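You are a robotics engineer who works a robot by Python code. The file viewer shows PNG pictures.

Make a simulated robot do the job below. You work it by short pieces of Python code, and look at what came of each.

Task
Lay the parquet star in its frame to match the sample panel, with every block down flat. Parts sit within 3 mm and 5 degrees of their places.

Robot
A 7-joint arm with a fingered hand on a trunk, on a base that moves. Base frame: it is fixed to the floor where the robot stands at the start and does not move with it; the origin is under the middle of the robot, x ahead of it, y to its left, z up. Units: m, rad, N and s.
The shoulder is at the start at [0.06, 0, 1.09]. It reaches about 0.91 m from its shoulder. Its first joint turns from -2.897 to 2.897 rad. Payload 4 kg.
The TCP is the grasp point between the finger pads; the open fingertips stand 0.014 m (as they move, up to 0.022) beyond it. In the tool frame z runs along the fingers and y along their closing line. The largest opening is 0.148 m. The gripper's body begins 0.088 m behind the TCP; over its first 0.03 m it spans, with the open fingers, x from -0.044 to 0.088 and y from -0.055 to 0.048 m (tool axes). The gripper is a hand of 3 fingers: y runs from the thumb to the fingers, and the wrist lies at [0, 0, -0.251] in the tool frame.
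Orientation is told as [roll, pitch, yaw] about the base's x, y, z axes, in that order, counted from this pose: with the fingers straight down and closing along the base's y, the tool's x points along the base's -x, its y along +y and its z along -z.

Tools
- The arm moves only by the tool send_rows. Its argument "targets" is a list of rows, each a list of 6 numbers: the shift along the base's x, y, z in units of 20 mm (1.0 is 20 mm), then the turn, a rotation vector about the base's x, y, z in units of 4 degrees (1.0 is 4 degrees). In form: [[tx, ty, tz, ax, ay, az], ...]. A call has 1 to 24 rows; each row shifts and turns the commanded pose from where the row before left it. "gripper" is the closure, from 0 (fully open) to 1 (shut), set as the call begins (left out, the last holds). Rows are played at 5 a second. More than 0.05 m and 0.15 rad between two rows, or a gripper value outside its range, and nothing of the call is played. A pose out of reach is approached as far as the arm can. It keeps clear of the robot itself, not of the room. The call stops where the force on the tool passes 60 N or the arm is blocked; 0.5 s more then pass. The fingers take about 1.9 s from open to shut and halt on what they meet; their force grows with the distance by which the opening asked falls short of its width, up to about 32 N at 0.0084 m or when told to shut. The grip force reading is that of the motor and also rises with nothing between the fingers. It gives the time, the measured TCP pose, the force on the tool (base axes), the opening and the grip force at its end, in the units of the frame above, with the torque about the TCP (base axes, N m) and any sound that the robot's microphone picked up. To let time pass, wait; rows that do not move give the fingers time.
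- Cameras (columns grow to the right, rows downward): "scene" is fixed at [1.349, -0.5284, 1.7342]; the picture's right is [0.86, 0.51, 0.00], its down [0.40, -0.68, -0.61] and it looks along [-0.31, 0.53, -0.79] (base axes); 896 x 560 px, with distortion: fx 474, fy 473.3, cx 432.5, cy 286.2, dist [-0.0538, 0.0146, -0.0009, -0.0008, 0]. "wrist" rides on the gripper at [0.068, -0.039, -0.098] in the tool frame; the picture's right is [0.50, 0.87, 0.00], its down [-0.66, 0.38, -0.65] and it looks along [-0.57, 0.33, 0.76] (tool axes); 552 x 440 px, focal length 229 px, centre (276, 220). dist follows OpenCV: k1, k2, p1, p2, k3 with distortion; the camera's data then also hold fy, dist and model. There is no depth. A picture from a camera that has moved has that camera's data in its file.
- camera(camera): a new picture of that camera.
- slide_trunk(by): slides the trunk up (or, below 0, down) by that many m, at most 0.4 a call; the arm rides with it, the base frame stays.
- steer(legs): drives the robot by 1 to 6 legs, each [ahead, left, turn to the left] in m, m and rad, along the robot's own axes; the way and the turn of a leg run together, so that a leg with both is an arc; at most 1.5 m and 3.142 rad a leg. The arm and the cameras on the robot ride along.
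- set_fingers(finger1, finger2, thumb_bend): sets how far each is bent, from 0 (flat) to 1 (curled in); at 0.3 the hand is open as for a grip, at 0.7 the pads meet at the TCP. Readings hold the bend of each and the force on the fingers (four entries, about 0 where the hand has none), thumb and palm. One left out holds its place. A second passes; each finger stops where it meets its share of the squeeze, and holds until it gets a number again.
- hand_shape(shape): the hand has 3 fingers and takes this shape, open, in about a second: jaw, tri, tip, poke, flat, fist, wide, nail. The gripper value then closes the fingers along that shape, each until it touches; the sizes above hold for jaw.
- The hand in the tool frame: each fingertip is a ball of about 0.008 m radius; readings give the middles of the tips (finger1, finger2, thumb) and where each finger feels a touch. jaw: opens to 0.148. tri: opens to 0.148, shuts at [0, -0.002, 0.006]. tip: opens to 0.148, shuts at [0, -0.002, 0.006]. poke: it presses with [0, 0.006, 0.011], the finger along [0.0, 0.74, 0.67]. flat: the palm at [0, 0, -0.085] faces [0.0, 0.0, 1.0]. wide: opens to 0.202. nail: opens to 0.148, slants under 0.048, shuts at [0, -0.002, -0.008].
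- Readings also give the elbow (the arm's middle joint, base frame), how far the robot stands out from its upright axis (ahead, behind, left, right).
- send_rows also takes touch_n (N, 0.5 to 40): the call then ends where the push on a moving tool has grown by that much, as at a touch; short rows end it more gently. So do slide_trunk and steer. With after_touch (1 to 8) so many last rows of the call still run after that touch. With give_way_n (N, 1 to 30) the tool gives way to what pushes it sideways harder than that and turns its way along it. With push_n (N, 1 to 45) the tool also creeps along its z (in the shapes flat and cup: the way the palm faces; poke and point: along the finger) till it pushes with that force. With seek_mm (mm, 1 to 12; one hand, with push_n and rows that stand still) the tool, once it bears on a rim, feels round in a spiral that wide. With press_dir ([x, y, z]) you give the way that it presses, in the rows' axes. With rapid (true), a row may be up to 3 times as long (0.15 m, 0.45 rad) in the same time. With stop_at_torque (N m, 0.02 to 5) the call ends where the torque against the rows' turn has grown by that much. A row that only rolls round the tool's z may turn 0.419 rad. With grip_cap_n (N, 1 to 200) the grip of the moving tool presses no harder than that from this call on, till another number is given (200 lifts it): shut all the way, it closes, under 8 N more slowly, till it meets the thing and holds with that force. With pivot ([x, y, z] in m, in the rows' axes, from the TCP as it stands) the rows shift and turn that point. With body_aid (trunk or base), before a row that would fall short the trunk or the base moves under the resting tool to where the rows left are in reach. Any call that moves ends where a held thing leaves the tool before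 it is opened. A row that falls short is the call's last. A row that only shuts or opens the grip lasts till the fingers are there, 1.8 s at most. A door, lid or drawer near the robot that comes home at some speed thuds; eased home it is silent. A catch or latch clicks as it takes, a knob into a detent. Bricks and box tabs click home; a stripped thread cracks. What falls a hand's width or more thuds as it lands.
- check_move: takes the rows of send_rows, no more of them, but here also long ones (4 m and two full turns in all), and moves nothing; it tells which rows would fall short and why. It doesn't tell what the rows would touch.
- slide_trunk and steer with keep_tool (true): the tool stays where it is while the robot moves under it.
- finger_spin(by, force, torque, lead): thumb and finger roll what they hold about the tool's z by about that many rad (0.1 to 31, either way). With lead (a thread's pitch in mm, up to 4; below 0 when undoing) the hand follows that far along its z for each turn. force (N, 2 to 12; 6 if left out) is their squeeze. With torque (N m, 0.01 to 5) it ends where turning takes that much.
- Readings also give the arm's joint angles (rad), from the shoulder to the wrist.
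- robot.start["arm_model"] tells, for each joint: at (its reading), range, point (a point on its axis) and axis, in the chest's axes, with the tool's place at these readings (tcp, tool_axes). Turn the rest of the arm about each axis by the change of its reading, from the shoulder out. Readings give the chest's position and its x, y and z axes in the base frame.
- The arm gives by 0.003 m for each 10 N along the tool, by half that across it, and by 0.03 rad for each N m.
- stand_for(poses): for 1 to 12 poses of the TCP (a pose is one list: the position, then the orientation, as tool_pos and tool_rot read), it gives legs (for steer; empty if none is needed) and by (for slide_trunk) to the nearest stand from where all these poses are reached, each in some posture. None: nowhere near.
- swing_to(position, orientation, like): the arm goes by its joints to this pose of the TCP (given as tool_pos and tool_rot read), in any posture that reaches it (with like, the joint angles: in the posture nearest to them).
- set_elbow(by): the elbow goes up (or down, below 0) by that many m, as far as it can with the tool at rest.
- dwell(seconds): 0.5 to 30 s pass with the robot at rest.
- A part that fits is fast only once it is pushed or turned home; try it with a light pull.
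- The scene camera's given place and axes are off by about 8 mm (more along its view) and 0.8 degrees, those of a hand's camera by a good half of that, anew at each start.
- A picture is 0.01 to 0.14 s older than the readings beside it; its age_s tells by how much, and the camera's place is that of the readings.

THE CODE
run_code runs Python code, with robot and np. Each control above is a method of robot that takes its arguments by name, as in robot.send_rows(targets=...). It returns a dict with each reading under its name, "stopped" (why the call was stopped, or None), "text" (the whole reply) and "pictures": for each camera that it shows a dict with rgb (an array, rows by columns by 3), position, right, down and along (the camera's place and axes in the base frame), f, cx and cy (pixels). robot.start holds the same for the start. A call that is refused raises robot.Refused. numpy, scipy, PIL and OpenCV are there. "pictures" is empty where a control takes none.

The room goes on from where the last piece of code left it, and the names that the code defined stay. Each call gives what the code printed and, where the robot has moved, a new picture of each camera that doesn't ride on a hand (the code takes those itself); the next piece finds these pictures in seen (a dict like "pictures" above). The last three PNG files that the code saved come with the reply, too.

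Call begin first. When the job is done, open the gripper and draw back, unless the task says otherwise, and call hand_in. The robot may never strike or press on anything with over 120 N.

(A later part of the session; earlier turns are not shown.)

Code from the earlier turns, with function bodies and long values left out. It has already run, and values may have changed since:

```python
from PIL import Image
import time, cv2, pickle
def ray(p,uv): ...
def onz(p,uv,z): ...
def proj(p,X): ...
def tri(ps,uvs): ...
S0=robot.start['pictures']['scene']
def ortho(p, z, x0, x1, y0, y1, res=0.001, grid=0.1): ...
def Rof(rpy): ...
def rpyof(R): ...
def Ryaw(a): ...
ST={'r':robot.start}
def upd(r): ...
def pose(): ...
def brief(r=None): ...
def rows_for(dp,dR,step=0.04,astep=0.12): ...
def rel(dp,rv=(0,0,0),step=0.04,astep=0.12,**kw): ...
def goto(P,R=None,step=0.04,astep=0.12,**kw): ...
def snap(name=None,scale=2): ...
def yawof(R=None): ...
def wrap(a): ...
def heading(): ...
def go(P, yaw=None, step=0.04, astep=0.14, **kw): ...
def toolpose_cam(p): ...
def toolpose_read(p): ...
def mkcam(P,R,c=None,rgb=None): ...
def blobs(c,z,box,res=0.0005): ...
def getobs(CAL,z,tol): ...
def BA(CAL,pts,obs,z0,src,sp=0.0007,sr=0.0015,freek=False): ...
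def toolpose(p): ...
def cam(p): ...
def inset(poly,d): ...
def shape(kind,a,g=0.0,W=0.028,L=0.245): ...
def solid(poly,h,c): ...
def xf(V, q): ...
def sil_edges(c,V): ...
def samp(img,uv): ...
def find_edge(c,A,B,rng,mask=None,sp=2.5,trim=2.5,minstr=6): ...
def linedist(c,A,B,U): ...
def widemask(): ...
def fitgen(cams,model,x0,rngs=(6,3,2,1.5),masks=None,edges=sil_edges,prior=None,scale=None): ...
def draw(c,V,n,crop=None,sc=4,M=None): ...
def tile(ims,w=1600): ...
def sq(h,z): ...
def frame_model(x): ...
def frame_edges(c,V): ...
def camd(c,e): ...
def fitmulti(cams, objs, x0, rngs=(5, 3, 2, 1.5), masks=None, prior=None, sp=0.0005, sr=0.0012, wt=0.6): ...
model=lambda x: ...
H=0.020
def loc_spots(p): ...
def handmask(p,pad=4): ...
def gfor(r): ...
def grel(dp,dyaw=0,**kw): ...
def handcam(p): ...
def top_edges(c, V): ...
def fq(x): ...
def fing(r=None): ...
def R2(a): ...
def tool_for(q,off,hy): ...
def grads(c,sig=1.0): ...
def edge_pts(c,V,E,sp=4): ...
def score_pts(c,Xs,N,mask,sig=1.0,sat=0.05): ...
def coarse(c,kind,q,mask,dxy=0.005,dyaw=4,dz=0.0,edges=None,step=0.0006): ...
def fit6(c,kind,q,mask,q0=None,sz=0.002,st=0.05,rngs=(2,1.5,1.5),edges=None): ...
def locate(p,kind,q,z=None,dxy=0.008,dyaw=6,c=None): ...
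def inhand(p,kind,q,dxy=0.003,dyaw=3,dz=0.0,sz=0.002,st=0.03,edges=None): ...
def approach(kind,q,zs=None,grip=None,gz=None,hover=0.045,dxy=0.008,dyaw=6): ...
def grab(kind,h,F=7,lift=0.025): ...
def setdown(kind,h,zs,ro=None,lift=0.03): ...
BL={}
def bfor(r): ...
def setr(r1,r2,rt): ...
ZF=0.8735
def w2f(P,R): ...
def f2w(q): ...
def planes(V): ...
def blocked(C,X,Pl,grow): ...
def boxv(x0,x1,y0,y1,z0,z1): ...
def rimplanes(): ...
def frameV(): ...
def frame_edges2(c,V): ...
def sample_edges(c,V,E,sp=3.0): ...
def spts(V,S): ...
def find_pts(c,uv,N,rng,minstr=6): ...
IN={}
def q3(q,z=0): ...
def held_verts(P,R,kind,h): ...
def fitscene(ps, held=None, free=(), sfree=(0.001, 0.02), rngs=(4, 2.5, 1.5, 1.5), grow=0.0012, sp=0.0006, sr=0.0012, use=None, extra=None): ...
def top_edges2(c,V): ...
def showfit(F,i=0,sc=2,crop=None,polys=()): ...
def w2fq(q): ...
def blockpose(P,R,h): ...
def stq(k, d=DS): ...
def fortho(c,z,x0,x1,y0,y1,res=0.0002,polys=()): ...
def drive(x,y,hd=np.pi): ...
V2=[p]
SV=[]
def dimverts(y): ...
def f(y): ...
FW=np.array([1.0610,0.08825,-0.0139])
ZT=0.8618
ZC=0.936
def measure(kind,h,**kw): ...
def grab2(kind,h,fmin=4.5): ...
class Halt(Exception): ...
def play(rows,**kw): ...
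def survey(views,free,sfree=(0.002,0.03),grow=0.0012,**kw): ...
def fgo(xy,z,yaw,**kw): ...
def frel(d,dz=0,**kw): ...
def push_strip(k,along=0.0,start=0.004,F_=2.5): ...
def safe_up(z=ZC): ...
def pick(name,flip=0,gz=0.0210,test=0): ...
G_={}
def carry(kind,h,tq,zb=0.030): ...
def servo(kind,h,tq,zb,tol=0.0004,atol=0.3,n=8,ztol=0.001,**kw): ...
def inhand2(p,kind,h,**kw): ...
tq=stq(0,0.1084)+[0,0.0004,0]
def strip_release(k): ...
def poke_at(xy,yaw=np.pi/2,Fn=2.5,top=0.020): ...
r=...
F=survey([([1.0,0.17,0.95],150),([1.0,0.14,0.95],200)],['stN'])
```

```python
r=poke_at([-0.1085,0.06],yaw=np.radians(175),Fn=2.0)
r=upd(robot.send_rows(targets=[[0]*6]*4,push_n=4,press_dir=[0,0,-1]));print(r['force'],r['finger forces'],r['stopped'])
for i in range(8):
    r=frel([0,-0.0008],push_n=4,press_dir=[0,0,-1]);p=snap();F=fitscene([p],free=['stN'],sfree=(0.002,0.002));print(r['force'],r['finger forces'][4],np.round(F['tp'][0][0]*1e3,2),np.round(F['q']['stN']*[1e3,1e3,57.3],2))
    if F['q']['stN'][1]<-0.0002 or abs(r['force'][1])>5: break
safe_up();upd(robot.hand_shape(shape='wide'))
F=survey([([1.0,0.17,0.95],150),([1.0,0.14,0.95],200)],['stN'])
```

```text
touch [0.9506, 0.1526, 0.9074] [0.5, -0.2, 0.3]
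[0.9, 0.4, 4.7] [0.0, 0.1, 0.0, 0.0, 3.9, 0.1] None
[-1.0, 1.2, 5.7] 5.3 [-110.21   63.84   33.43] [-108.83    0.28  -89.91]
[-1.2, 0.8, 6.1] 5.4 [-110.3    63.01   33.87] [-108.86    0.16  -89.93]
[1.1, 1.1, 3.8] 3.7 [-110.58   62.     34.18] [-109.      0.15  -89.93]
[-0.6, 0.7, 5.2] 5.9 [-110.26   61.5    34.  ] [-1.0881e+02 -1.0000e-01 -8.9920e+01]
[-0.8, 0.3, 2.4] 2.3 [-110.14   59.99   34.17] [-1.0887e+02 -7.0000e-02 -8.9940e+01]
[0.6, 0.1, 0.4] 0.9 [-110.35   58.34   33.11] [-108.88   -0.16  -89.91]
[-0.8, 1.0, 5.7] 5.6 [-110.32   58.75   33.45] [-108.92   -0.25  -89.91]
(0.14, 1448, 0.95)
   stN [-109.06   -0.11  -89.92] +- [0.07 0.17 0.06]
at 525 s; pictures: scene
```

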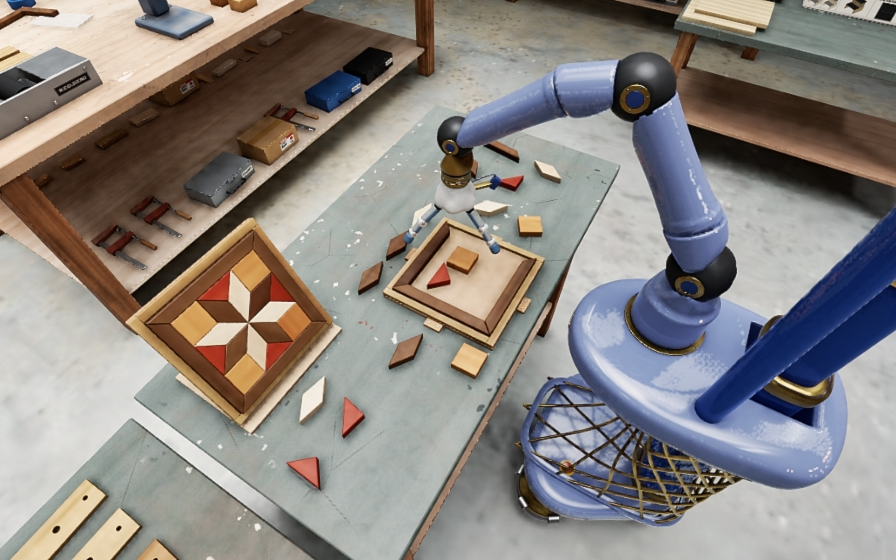

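```python
def carry(kind,h,tq,zb=0.034):
    w=f2w(tq);xy,yaw=tool_for(w,h[:2],h[3]);ref=h.copy()
    go([*xy,ZC],yaw,step=0.03,astep=0.12)
    G_['href']=ref;p=snap();h,info,_=inhand2(p,kind,h);print('  carried',fq(h),info,ST['r']['joint angles'],ST['r']['finger forces'])
    if info[2]<0.7:
        h,info,im=inhand(p,kind,ref,dxy=0.002,dyaw=2,st=0.012,sz=0.001);print('  refit',fq(h),info)
        if info[3]<0.5 or info[2]<0.6: im.save('m.png');raise Halt('held block not found')
    G_['href']=h.copy();G_['h']=h
    go([*xy,ZF+zb-h[2]],yaw,step=0.005);return h
go([1.10,0.15,0.98],np.radians(60))
drive(1.54,0.36)
go([0.89,0.56,0.95],np.radians(-10))
h=pick('stB',test=2)
tq=stq(1,0.1086)
h=carry('st',h,tq)
h,b,F,ok=servo('st',h,tq,0.0235,tol=0.0005,atol=0.2)
showfit(F,sc=3).save('m.png')
```

```text
base [1.5354, 0.3575, 3.134]
found xyz [879.16 574.78   1.21] yaw,rx,ry [-10.7] (0.04, 263, 0.96, 0.77)
  pre xyz [ -1.13  -5.3  -21.16] yaw,rx,ry [-0.02 -0.13  0.13] (0.08, 412, 0.92, 0.74)
  pre xyz [  0.41  -6.85 -21.21] yaw,rx,ry [-0.02 -0.17  0.11] (0.08, 420, 0.89, 0.74)
  grip 0.021 0.0205 [3.2, 3.1, 0.0, 0.0, 5.6, 0.0]
  shut xyz [  0.41  -7.63 -22.02] yaw,rx,ry [-0.04  0.13  0.4 ] (0.11, 356, 0.91, 0.68)
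  lifted xyz [  0.19  -7.57 -22.52] yaw,rx,ry [-0.22  1.73  1.54] (0.1, 355, 0.92, 0.65) [2.9, 2.6, 0.0, 0.0, 5.5, 0.0]
  after wait xyz [  0.07  -7.59 -22.85] yaw,rx,ry [-0.32  0.95  1.31] (0.06, 234, 0.97, 0.65)
Traceback (most recent call last):
  File "code57", line 14, in <module>
    h=pick('stB',test=2)
  File "code48", line 9, in pick
    if not ok or h[2]<-0.0225: tile(ims).save('m.png');G_['h']=h;raise Halt('grip doubtful')
                                                                 ^^^^^^^^^^^^^^^^^^^^^^^^^^^
Halt: grip doubtful
at 545 s; pictures: scene
```

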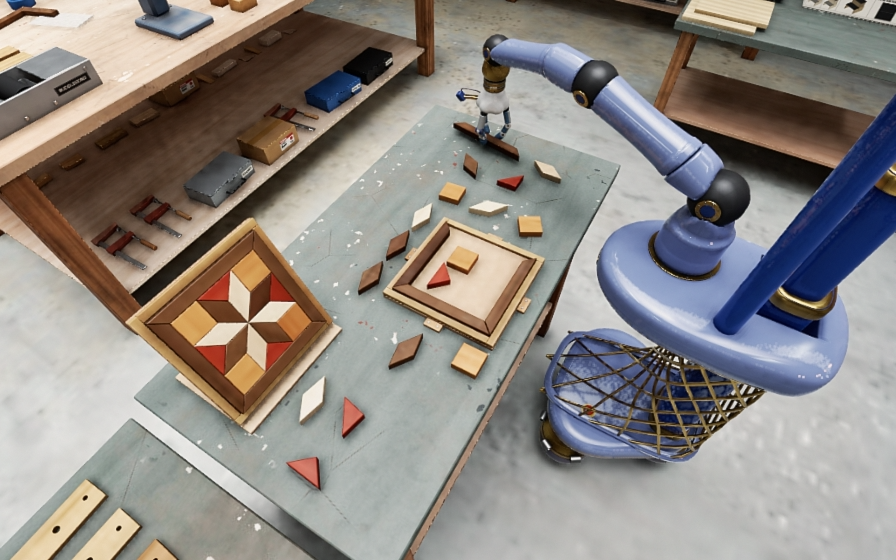

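```python
fing();h=G_['h'];h2,info,im=inhand(snap(),'st',h,dxy=0.001,dyaw=1,st=0.02);print(fq(h2),info)
BL['stB']=('st',setdown('st',h2,ZT,lift=0.02),ZT)
h,ims=approach('st',BL['stB'][1],ZT,gz=0.020,dxy=0.004,dyaw=2)
for rf,rt in [(0.0265,0.0265),(0.024,0.024),(0.022,0.0215),(0.021,0.020)]:
    r=setr(rf,rf,rt);fing();h,info,im=inhand(snap(),'st',h,dxy=0.002,dyaw=1,st=0.01);print(fq(h),info,r['force'],r['tool_pos'])
    if r['finger forces'][4]>6: break
rel([0,0,0.010],step=0.004);fing();h,info,im=inhand(snap(),'st',h,dxy=0.002,dyaw=1,st=0.02);print(fq(h),info)
upd(robot.dwell(seconds=4));h,info,im=inhand(snap(),'st',h,dxy=0.002,dyaw=1,st=0.02);print(fq(h),info);im.save('m.png')
```

```text
w 0.027 gf 5.5 ff [2.8, 2.7, 0.0, 0.0, 5.5, 0.0] tips [[0.0177, 0.011, 0.0063], [-0.0204, 0.0111, 0.0072], [0.0004, -0.0259, 0.008]] touch [[0.0177, 0.005, 0.0059], [-0.0202, 0.0048, 0.0075], [-0.0003, -0.0207, 0.0082]]
xyz [ 2.000e-02 -7.580e+00 -2.299e+01] yaw,rx,ry [-0.32  0.69  1.28] (0.05, 236, 0.97, 0.65)
  down [0.8808, 0.5822, 0.8843] [0.0, 0.8, 1.3] True
  at xyz [  2.24  -7.67 -22.6 ] yaw,rx,ry [-0.16  1.22  0.73] (0.13, 356, 0.93, 0.68) world [ 0.8819  0.5738 -0.1884]
found xyz [879.44 573.99   1.92] yaw,rx,ry [-10.91] (0.05, 260, 0.96, 0.75)
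  pre xyz [  0.62  -6.25 -20.07] yaw,rx,ry [0.3  0.17 0.12] (0.11, 415, 0.91, 0.74)
  w 0.032 gf 0.6 ff [0.3, 0.3, 0.1, 0.0, 0.2, 0.0] tips [[0.0241, 0.0135, 0.0063], [-0.0243, 0.0141, 0.0061], [0.0005, -0.0273, 0.006]] touch [[0.0236, 0.0055, 0.006], None, None]
xyz [  0.74  -6.61 -20.35] yaw,rx,ry [0.35 0.39 0.31] (0.11, 376, 0.93, 0.69) [-0.5, 0.7, -0.1] [0.8792, 0.58, 0.8828]
  w 0.0281 gf 5.0 ff [2.2, 2.5, 0.0, 0.0, 4.6, 0.1] tips [[0.0211, 0.012, 0.0064], [-0.0217, 0.0118, 0.0052], [-0.0005, -0.0265, 0.0056]] touch [[0.0208, 0.0054, 0.0058], [-0.0209, 0.0063, 0.0062], [-0.0003, -0.0196, 0.0058]]
xyz [  0.6   -7.1  -19.63] yaw,rx,ry [0.54 0.02 0.44] (0.1, 369, 0.9, 0.69) [-0.5, 0.0, 0.2] [0.8791, 0.5798, 0.8824]
  w 0.0281 gf 3.3 ff [2.0, 1.6, 0.0, 0.0, 3.9, 0.1] tips [[0.0199, 0.013, 0.0057], [-0.0204, 0.0134, 0.0061], [0.0001, -0.0252, 0.0073]] touch [[0.0201, 0.006, 0.0057], [-0.0202, 0.0063, 0.0062], [0.0003, -0.019, 0.0073]]
xyz [  0.73  -6.46 -20.29] yaw,rx,ry [0.26 0.39 0.34] (0.1, 364, 0.93, 0.69) [-0.8, -0.4, 0.1] [0.8791, 0.5797, 0.8827]
  w 0.0276 gf 5.9 ff [3.1, 3.6, 0.1, 0.1, 5.5, 0.0] tips [[0.0209, 0.0114, 0.0073], [-0.02, 0.0128, 0.007], [-0.0003, -0.0261, 0.0085]] touch [[0.0204, 0.0052, 0.0074], [-0.0201, 0.0064, 0.0076], [0.0005, -0.02, 0.0077]]
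xyz [  0.3   -7.21 -21.54] yaw,rx,ry [0.86 0.3  0.01] (0.05, 235, 0.98, 0.68) [1.1, 1.1, 1.3] [0.8797, 0.5791, 0.8838]
  w 0.0275 gf 6.2 ff [2.7, 3.0, 0.0, 0.0, 5.8, 0.0] tips [[0.0209, 0.0114, 0.0073], [-0.0203, 0.0116, 0.0065], [0.0001, -0.0269, 0.0081]] touch [[0.0207, 0.0048, 0.007], [-0.0199, 0.0057, 0.0073], [-0.0001, -0.0208, 0.0079]]
xyz [  0.31  -7.46 -22.32] yaw,rx,ry [ 0.63  1.3  -0.52] (0.05, 234, 0.98, 0.64)
xyz [  0.34  -7.46 -22.21] yaw,rx,ry [ 0.64  1.54 -0.47] (0.05, 234, 0.98, 0.64)
at 561 s; pictures: scene, m.png
```

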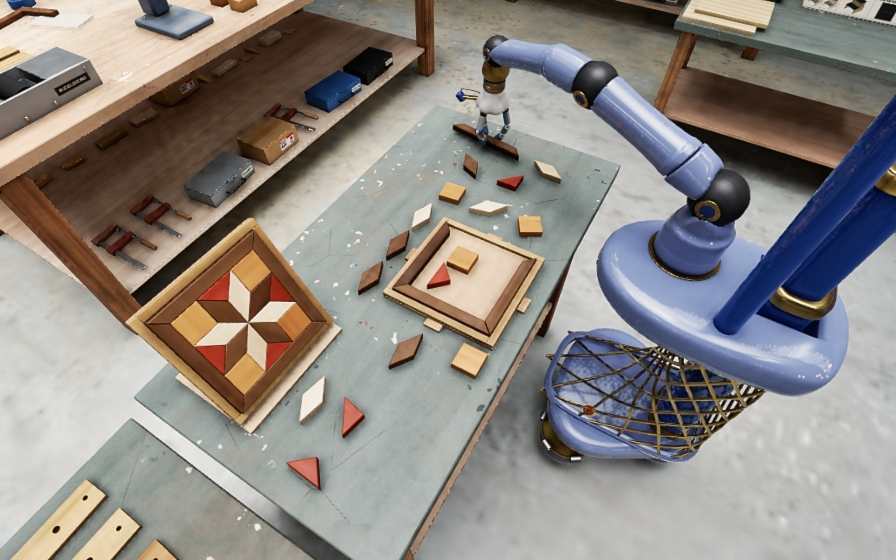

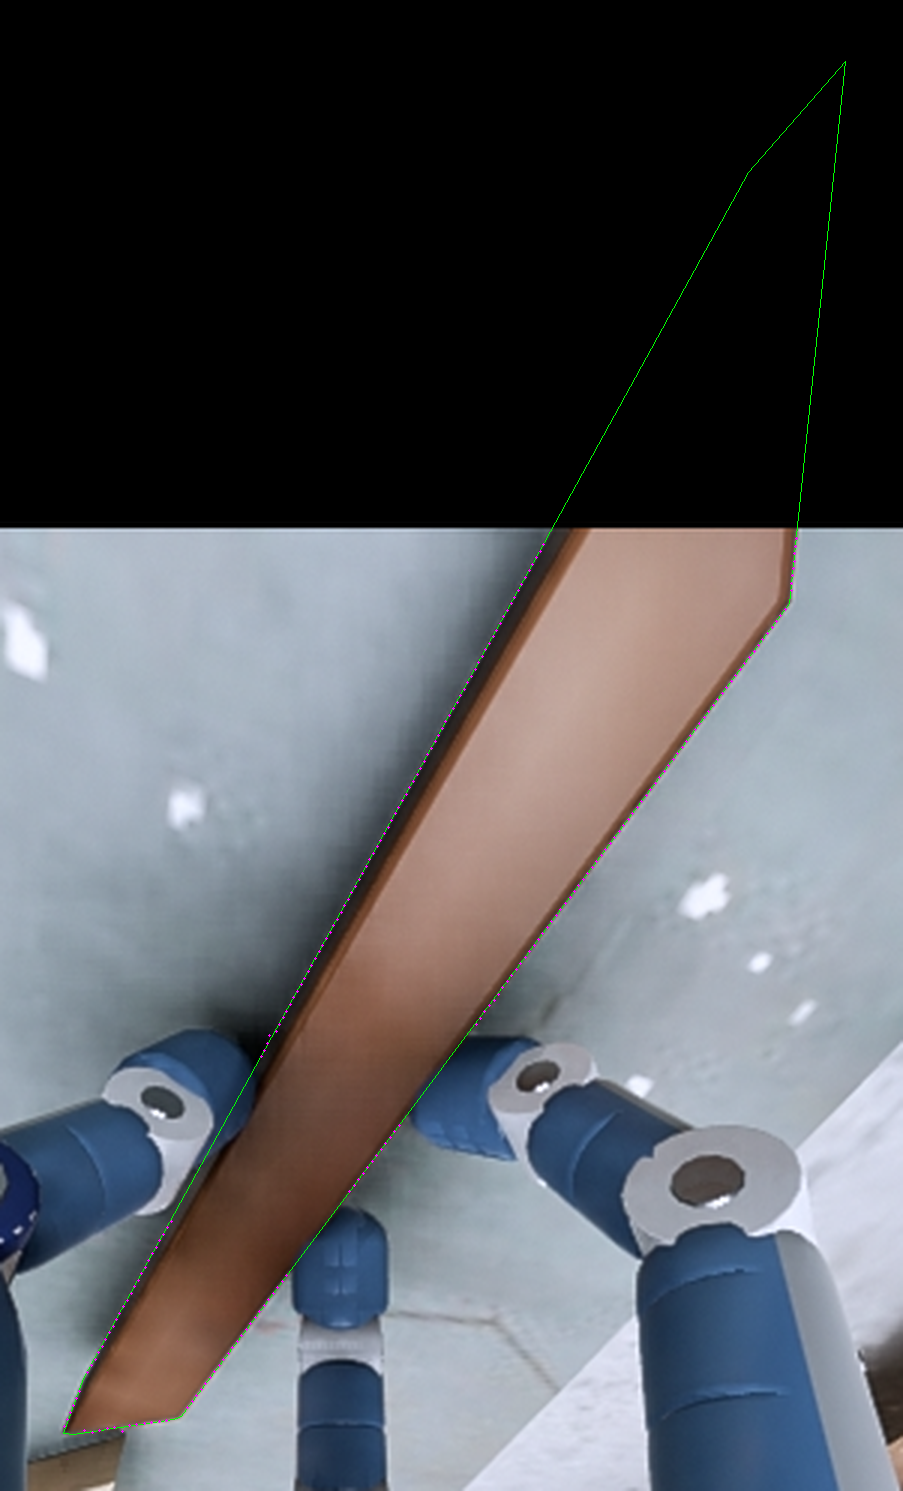

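```python
def margin(h):
    t=ST['r'].get('touch')
    if not t or any(x is None for x in t): return -1
    return np.mean([x[2] for x in t])+h[2]+0.018
def pick(name,flip=0,gz=0.0208,test=0):
    kind,q,zs=BL[name];q=list(q);q[2]+=flip
    h,ims=approach(kind,q,zs,gz=gz,dxy=0.005,dyaw=2 if kind=='st' else 4)
    if h is None: tile(ims).save('m.png');raise Halt('approach failed')
    h,ok,i2=grab2(kind,h);ims+=i2
    if test:
        upd(robot.dwell(seconds=test));h2,info,im=inhand(snap(),kind,h,dxy=0.001,dyaw=1,st=0.02);print('  after wait',fq(h2),info);ok=ok and abs(h2[2]-h[2])<0.0005;h=h2
    print('  margin',round(margin(h)*1e3,1));G_['h']=h
    if not ok or margin(h)<0.0015: tile(ims).save('m.png');raise Halt('grip doubtful')
    IN.pop(name,None);rel([0,0,ZC-pose()[0][2]],step=0.015)
    return h
print(margin(h))
rel([0,0,ZC-pose()[0][2]],step=0.015)
tq=stq(1,0.1086)
h=carry('st',h,tq)
h,b,F,ok=servo('st',h,tq,0.0235,tol=0.0004,atol=0.15)
showfit(F,sc=3).save('m.png')
```

```text
0.0032901926398527306
  carried xyz [  0.27  -7.67 -22.21] yaw,rx,ry [ 0.71  1.54 -0.48] (0.09, 118, 0.95) [-0.11, 0.476, 0.356, 1.854, -0.209, 0.845, -0.988] [2.7, 3.2, 0.0, 0.1, 6.1, 0.1]
  z 33.2 err [-0.16  0.29] yaw 0.16 tilt [-1.4  0.7] (0.23, 489, 0.9) (0.1, 121, 0.96) F [0.2, -0.6, -0.7]
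  z 24.5 err [-0.22 -0.63] yaw 0.19 tilt [-1.4  0.8] (0.23, 482, 0.86) (0.09, 120, 0.95) F [-0.1, 0.8, -1.1]
  z 22.9 err [-0.22  0.19] yaw -0.36 tilt [-1.4  0.7] (0.23, 474, 0.84) (0.08, 119, 0.97) F [-0.2, 0.4, -0.4]
  z 23.6 err [-0.59  0.48] yaw 0.18 tilt [-1.4  0.7] (0.2, 458, 0.83) (0.08, 119, 0.96) F [0.2, 0.1, -0.8]
  z 23.1 err [-0.09 -0.82] yaw 0.16 tilt [-1.4  0.8] (0.22, 480, 0.86) (0.08, 120, 0.95) F [0.1, -0.2, -0.9]
  z 23.5 err [-0.56  0.06] yaw -0.37 tilt [-1.4  0.8] (0.21, 474, 0.85) (0.07, 121, 0.95) F [0.2, 0.2, -1.6]
  z 23.2 err [-0.18  0.8 ] yaw 0.11 tilt [-1.5  0.7] (0.17, 417, 0.84) (0.07, 119, 0.97) F [0.1, 0.1, -0.7]
  z 23.2 err [-0.13  0.8 ] yaw 0.23 tilt [-1.5  0.7] (0.18, 414, 0.83) (0.09, 119, 0.97) F [-0.1, -0.1, -0.9]
at 574 s; pictures: scene, m.png
```

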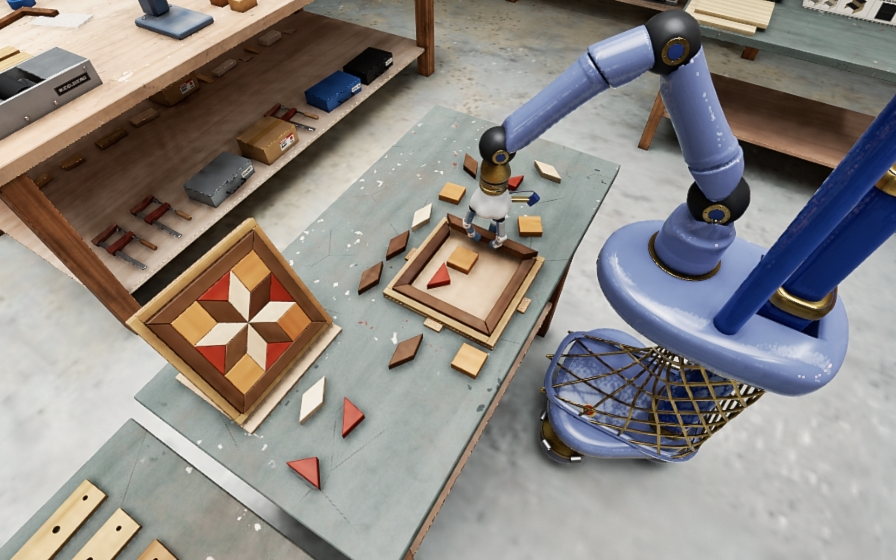

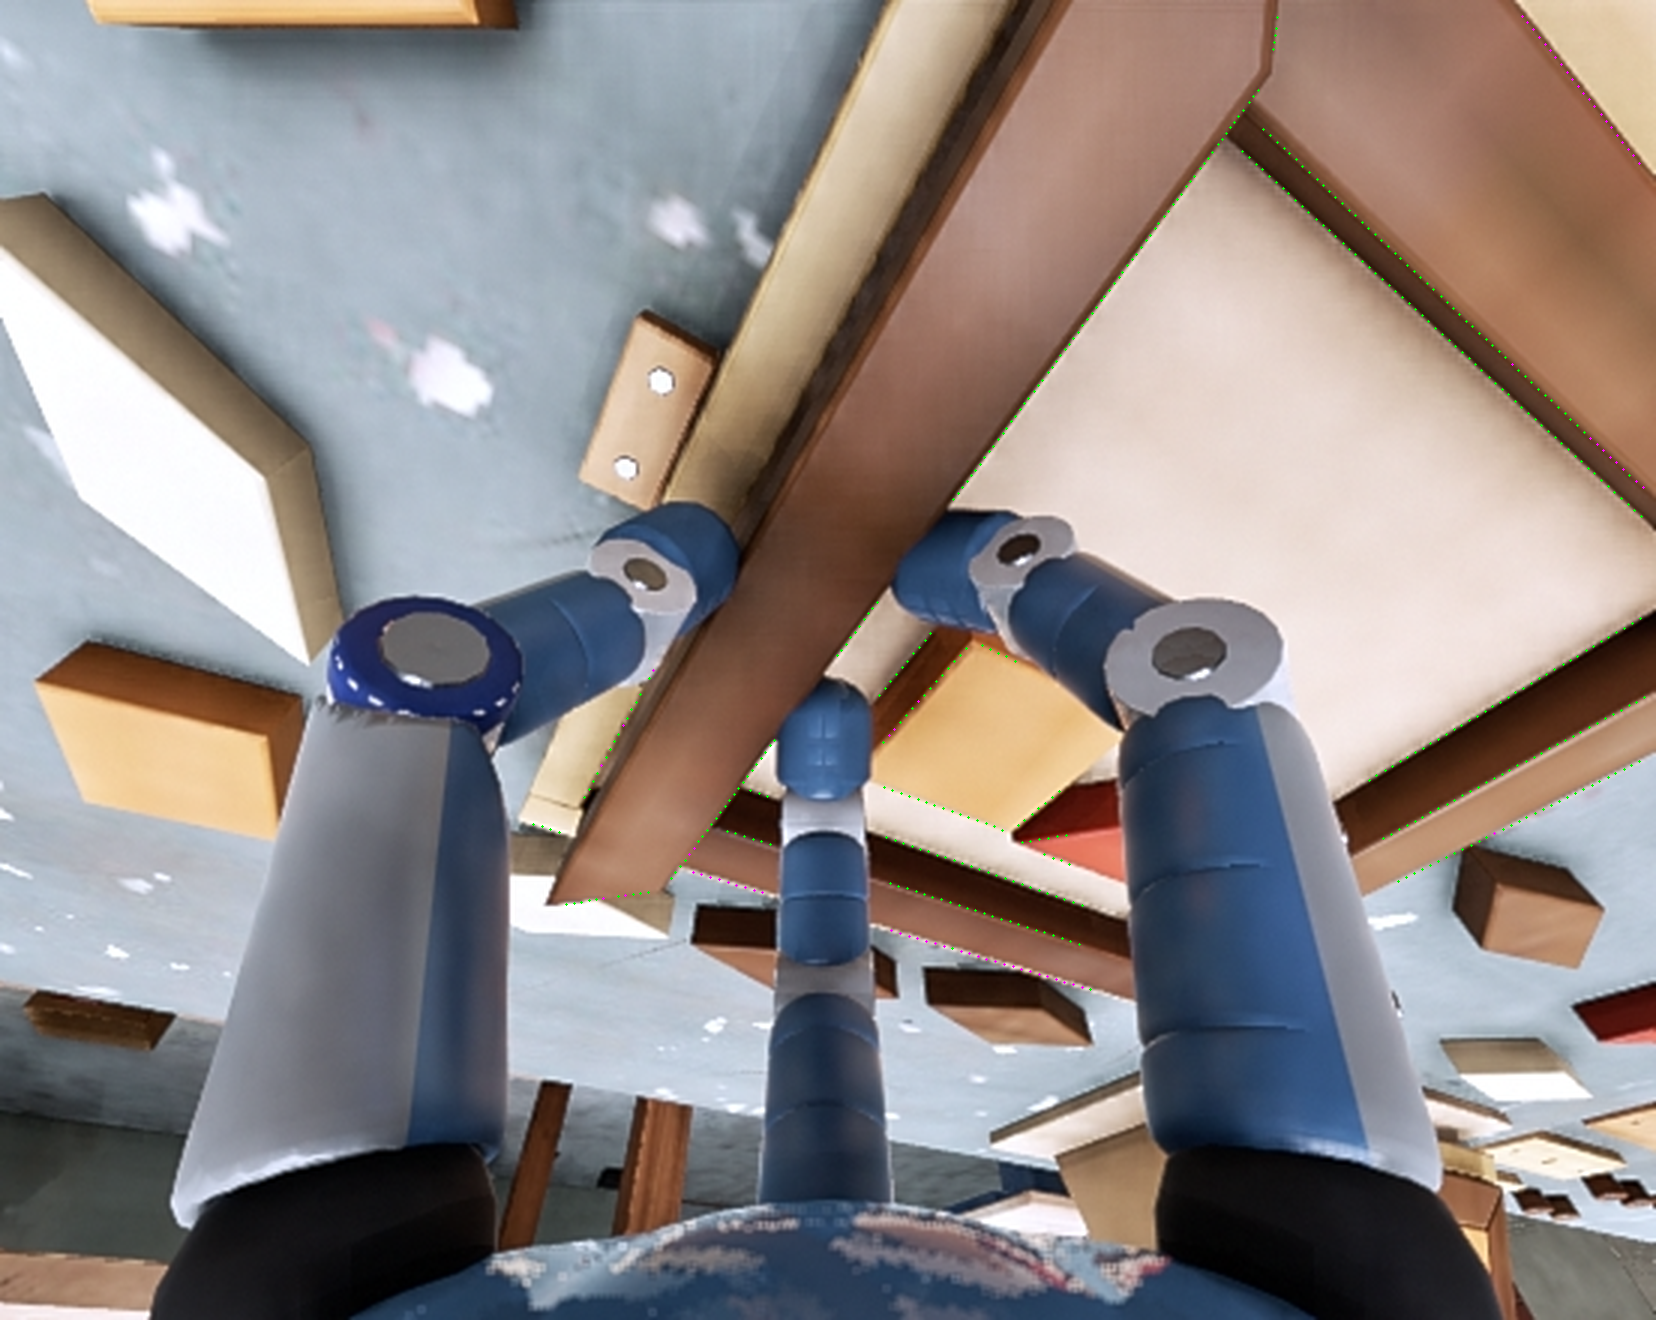

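```python
def top_edges(c,V):
    E=sil_edges(c,V);n=len(V)//3
    for i in range(n):
        j=(i+1)%n;nr=np.cross(V[j]-V[i],V[n+i]-V[i]);nr/=np.linalg.norm(nr)
        C=c['position'];t=(V[j]-V[i])/np.linalg.norm(V[j]-V[i]);d=C-V[i];d=d-t*(d@t)
        if nr@d/np.linalg.norm(d)>0.14: E.append((n+i,n+j))
    return E
def servo(kind,h,tq,zb,tol=0.0004,atol=0.3,n=8,ztol=0.001,**kw):
    for it in range(n):
        h,b,F=measure(kind,h,**kw);G_.update(h=h,b=b,F=F);d=np.r_[tq[0]-b[0],tq[1]-b[1],zb-b[2]];dy=wrap(tq[2]-b[3])
        print('  z',round(b[2]*1e3,1),'err',np.round(-d[:2]*1e3,2),'yaw',round(-np.degrees(dy),2),'tilt',np.round(np.degrees(b[4:]),1),F['info'],F['hinfo'],'F',ST['r']['force'])
        if F['hinfo'][2]<0.55 or F['info'][2]<0.6 or np.linalg.norm(d[:2])>0.008: showfit(F,sc=3).save('m.png');raise Halt('poor fit')
        ok=np.linalg.norm(d[:2])<tol and abs(dy)<np.radians(atol) and abs(d[2])<ztol
        if ok or it==n-1: break
        if abs(d[2])<ztol*0.8: d[2]=0
        if abs(dy)<np.radians(atol)*0.8: dy=0
        elif abs(dy)<np.radians(0.6): dy*=0.6
        P=F['tp'][0][0];e=np.linalg.norm(d[:2]);d[:2]*=0.9 if e>0.0015 else 0.5;d[:2]+=(np.eye(2)-R2(dy))@(b[:2]-P[:2])
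        r=rel([*(R2(FW[2])@d[:2]),d[2]],[0,0,dy],step=0.003,**({'touch_n':2.5} if d[2]<-0.0008 else {}))
        if r['stopped']:
            h,b,F=measure(kind,h,**kw);G_.update(h=h,b=b,F=F);print('  touched at',fq(b),r.get('touch'),r['finger forces']);return h,b,F,False
    return h,b,F,ok
h,b,F,ok=servo('st',h,tq,0.016,tol=0.0009,atol=0.4,n=4)
if ok: h,b,F,ok=servo('st',h,stq(1,0.1084),0.0115,tol=0.0005,atol=0.25,n=6)
if ok: h,b,F,ok=servo('st',h,stq(1,0.1084),0.005,tol=0.001,atol=0.4,n=3)
showfit(F,sc=3).save('m.png')
```

```text
z 23.2 err [-0.13  0.79] yaw 0.23 tilt [-1.5  0.7] (0.17, 415, 0.83) (0.08, 119, 0.97) F [-0.1, -0.1, -0.9]
  z 15.2 err [ 0.13 -0.48] yaw 0.22 tilt [-1.4  0.8] (0.17, 423, 0.91) (0.06, 120, 0.98) F [0.1, 0.1, -0.6]
  z 15.2 err [ 0.13 -0.28] yaw 0.22 tilt [-1.4  0.8] (0.17, 423, 0.92) (0.06, 120, 0.99) F [0.1, 0.1, -0.6]
  z 12.1 err [ 0.66 -0.1 ] yaw 0.24 tilt [-1.4  0.8] (0.16, 403, 0.93) (0.06, 121, 0.99) F [-0.1, 0.8, -1.1]
  z 12.5 err [ 0.68 -0.02] yaw 0.12 tilt [-1.4  0.9] (0.18, 381, 0.96) (0.07, 119, 1.0) F [-0.2, 0.0, -0.5]
  z 11.6 err [0.13 0.22] yaw -0.2 tilt [-1.4  0.9] (0.17, 384, 0.93) (0.05, 119, 0.98) F [-0.2, 0.0, -1.0]
  z 11.6 err [0.13 0.21] yaw -0.2 tilt [-1.4  0.9] (0.17, 384, 0.94) (0.06, 119, 0.98) F [-0.2, 0.0, -1.0]
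  z 4.7 err [-0.14 -0.41] yaw 0.07 tilt [-1.4  0.6] (0.16, 382, 0.9) (0.07, 118, 0.99) F [-0.6, 0.5, -1.5]
at 578 s; pictures: scene, m.png
```

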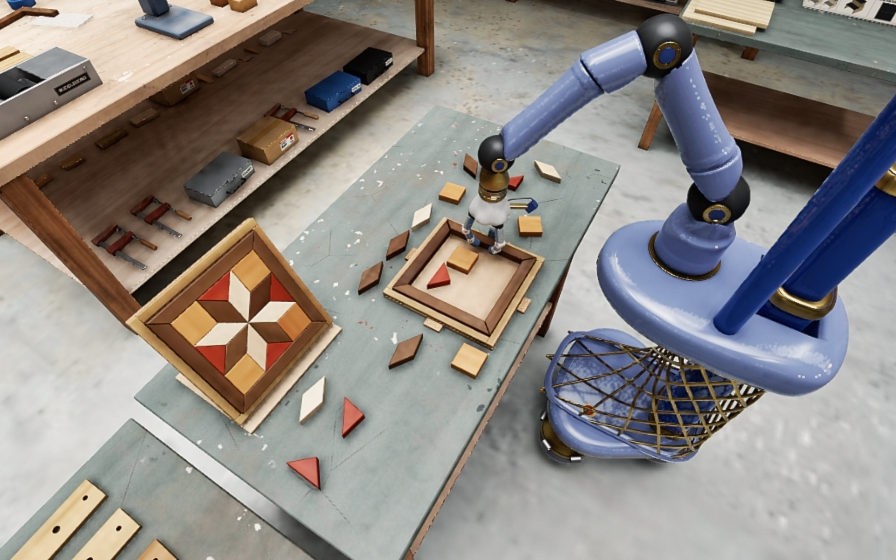

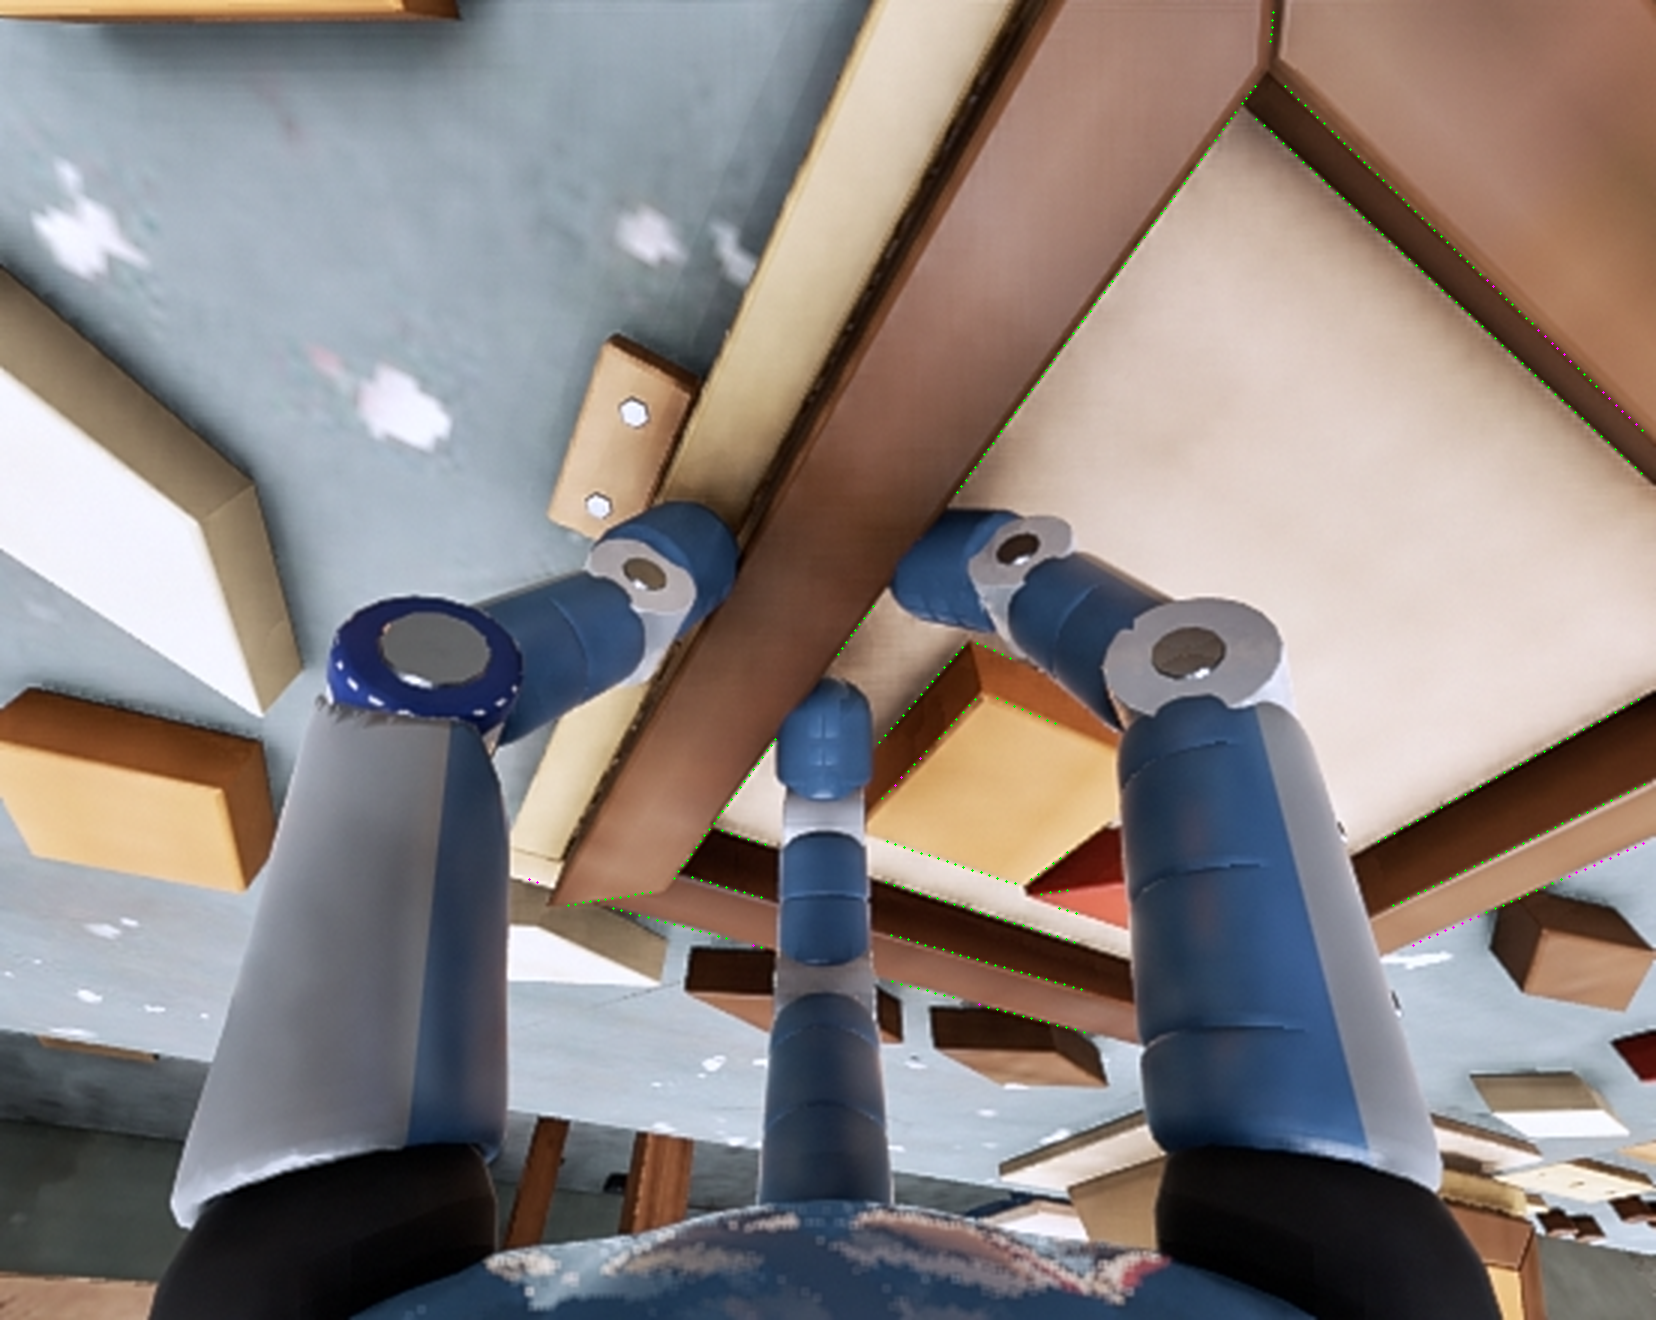

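```python
rel([0,0,-0.002],step=0.001,touch_n=2.0)
strip_release(1)
IN['stB']=['st',stq(1,0.1091)];upd(robot.hand_shape(shape='wide'))
F=survey([([1.06,0.12,0.98],10),([1.06,0.09,0.99],100),([1.06,0.09,0.99],190)],['stC','stN','stD','stB','sqA','trA'])
tile([showfit(F,i,sc=2,crop=(50,0,500,330)) for i in range(3)],1800).save('m.png')
```

```text
touch [1.0634, 0.1895, 0.8995] [0.6, -0.4, 1.3]
  touch [1.0626, 0.1931, 0.8963] [-0.2, -3.5, 0.1]
  pushed [-0.2, -3.5, 0.1] [1.1, 2.4, 0.0, 0.0, 0.0, 0.1]
stopped in row 1: the held thing left the tool; the commanded pose is now the measured one
(0.14, 3532, 0.97)
   stC [  -0.57 -109.18    0.11] +- [0.24 0.06 0.05]
   stN [-108.92   -0.48  -89.89] +- [0.07 0.25 0.05]
   stD [109.17  -0.25  90.05] +- [0.06 0.21 0.05]
   stB [   0.27  109.04 -180.01] +- [0.2  0.07 0.05]
   sqA [ -27.31   33.89 -179.24] +- [0.09 0.1  0.2 ]
   trA [-42.15 -37.66 -89.57] +- [0.09 0.11 0.18]
at 598 s; pictures: scene, m.png
```

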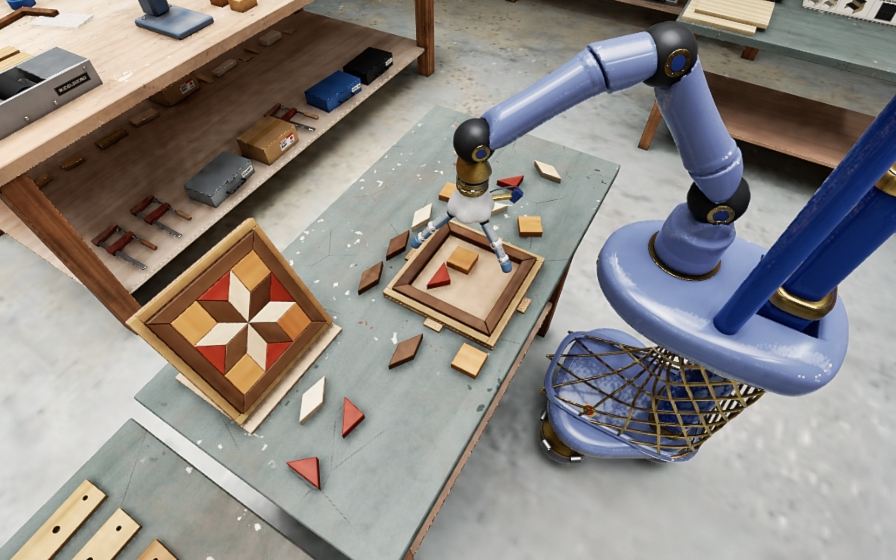

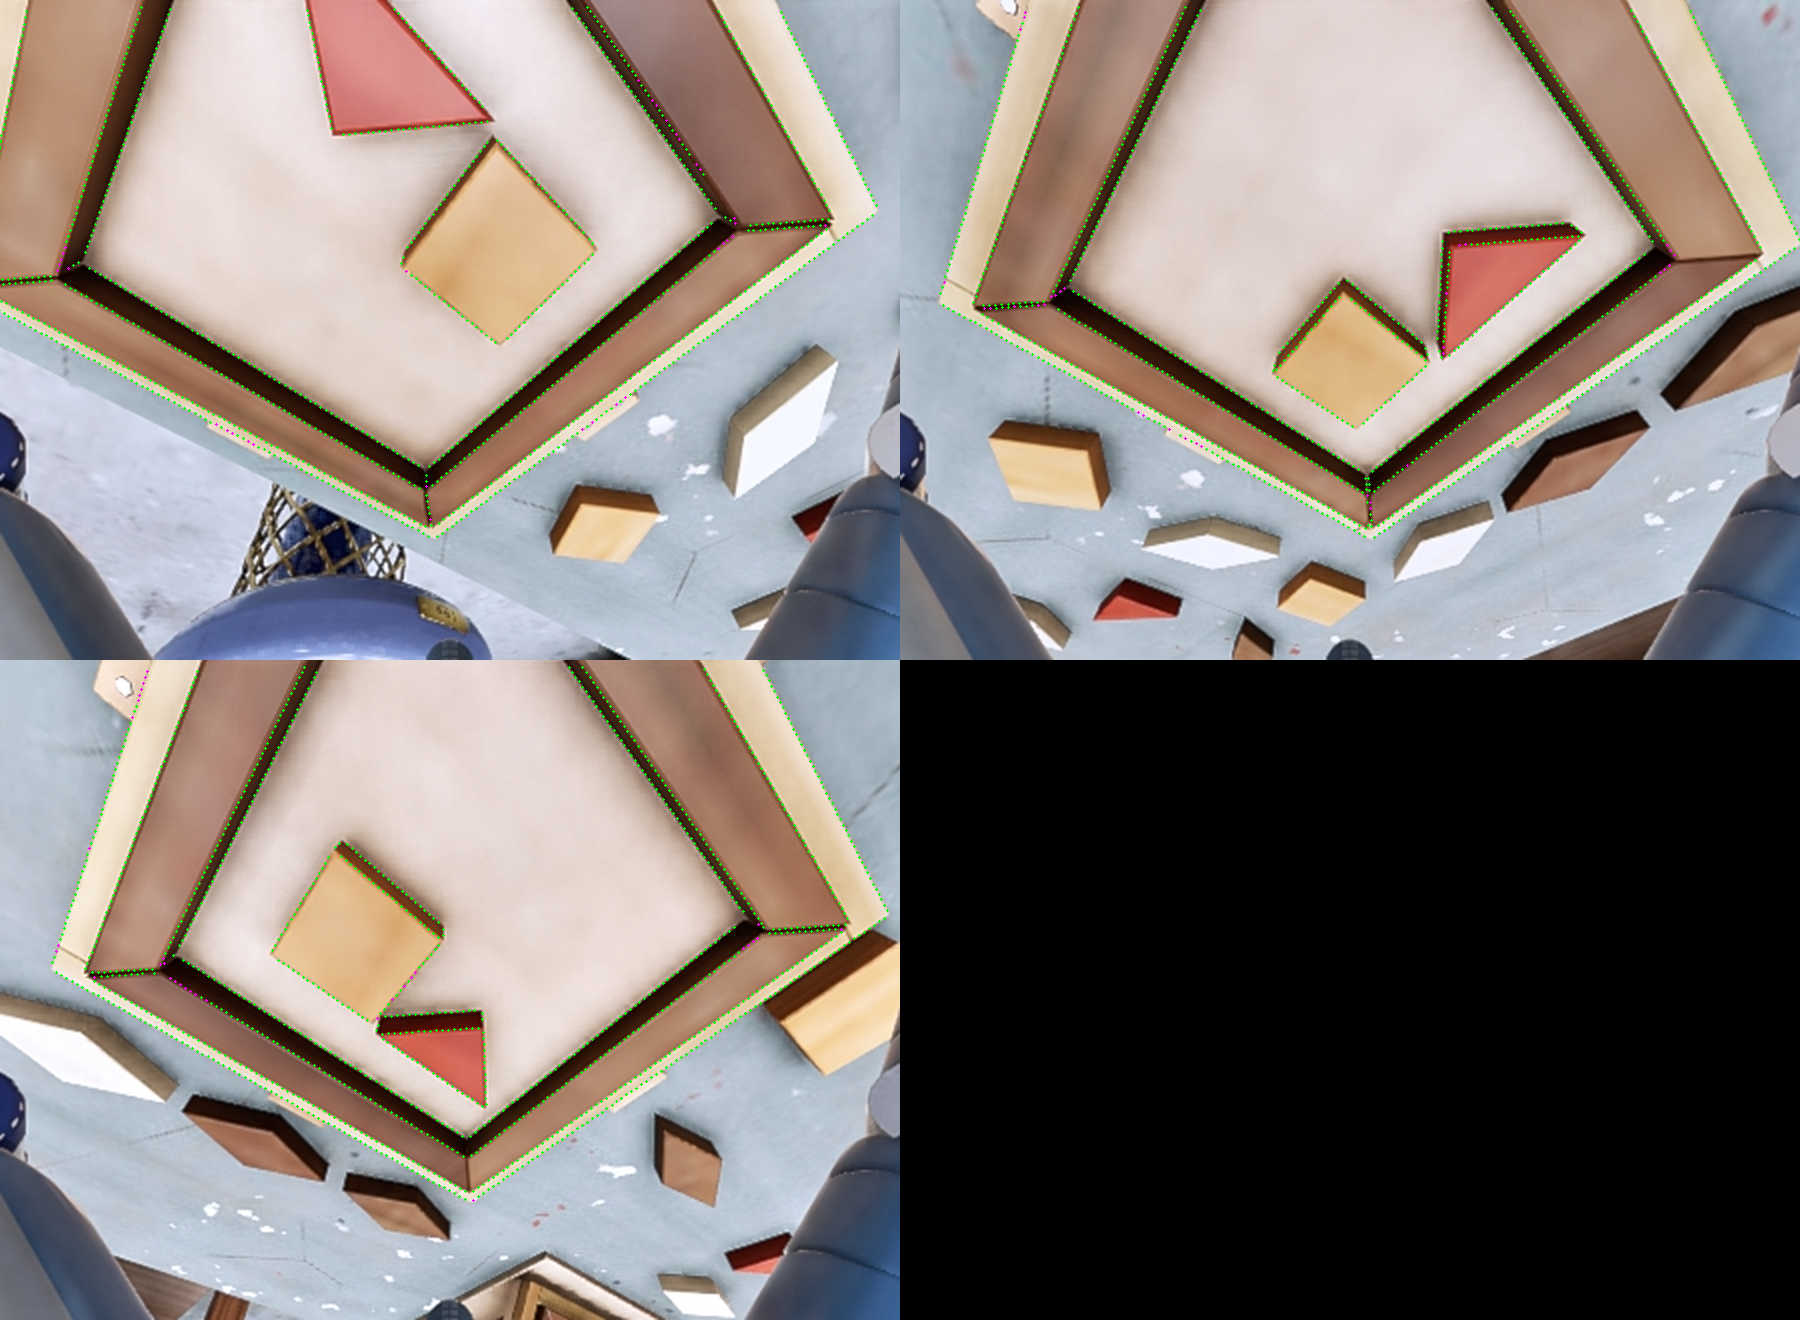

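```python
def enh(I):
    a=np.array(I).astype(float);h_,w_=a.shape[:2];c_=a[h_//4:3*h_//4,w_//4:3*w_//4].reshape(-1,3).mean(0);return Image.fromarray(np.clip((a-c_)*4+c_*0.8,0,255).astype(np.uint8))
ims=[]
for k,p in [('sqA',V2[1]),('sqB',SV[0]),('sqC',V2[1]),('sqD',SV[3])]:
    q=BL[k][1];I=ortho(cam(p),BL[k][2]+H,q[0]-0.04,q[0]+0.04,q[1]-0.04,q[1]+0.04,0.0002,0);ims.append(enh(I))
src=np.float32([[258,570],[665,202],[955,562],[620,920]])/5+[120,210]-0.4
Mh=cv2.getPerspectiveTransform(src.astype(np.float32),np.float32([[50,50],[750,50],[750,750],[50,750]]))
w=cv2.warpPerspective(S0['rgb'],Mh,(800,800),flags=cv2.INTER_CUBIC);ims.append(Image.fromarray(w));ims.append(Image.fromarray(np.clip((w-np.array([215,160,85.]))*3+[180,130,70],0,255).astype(np.uint8)))
tile(ims).save('m.png')
```

```text
at 598 s; pictures: m.png
```

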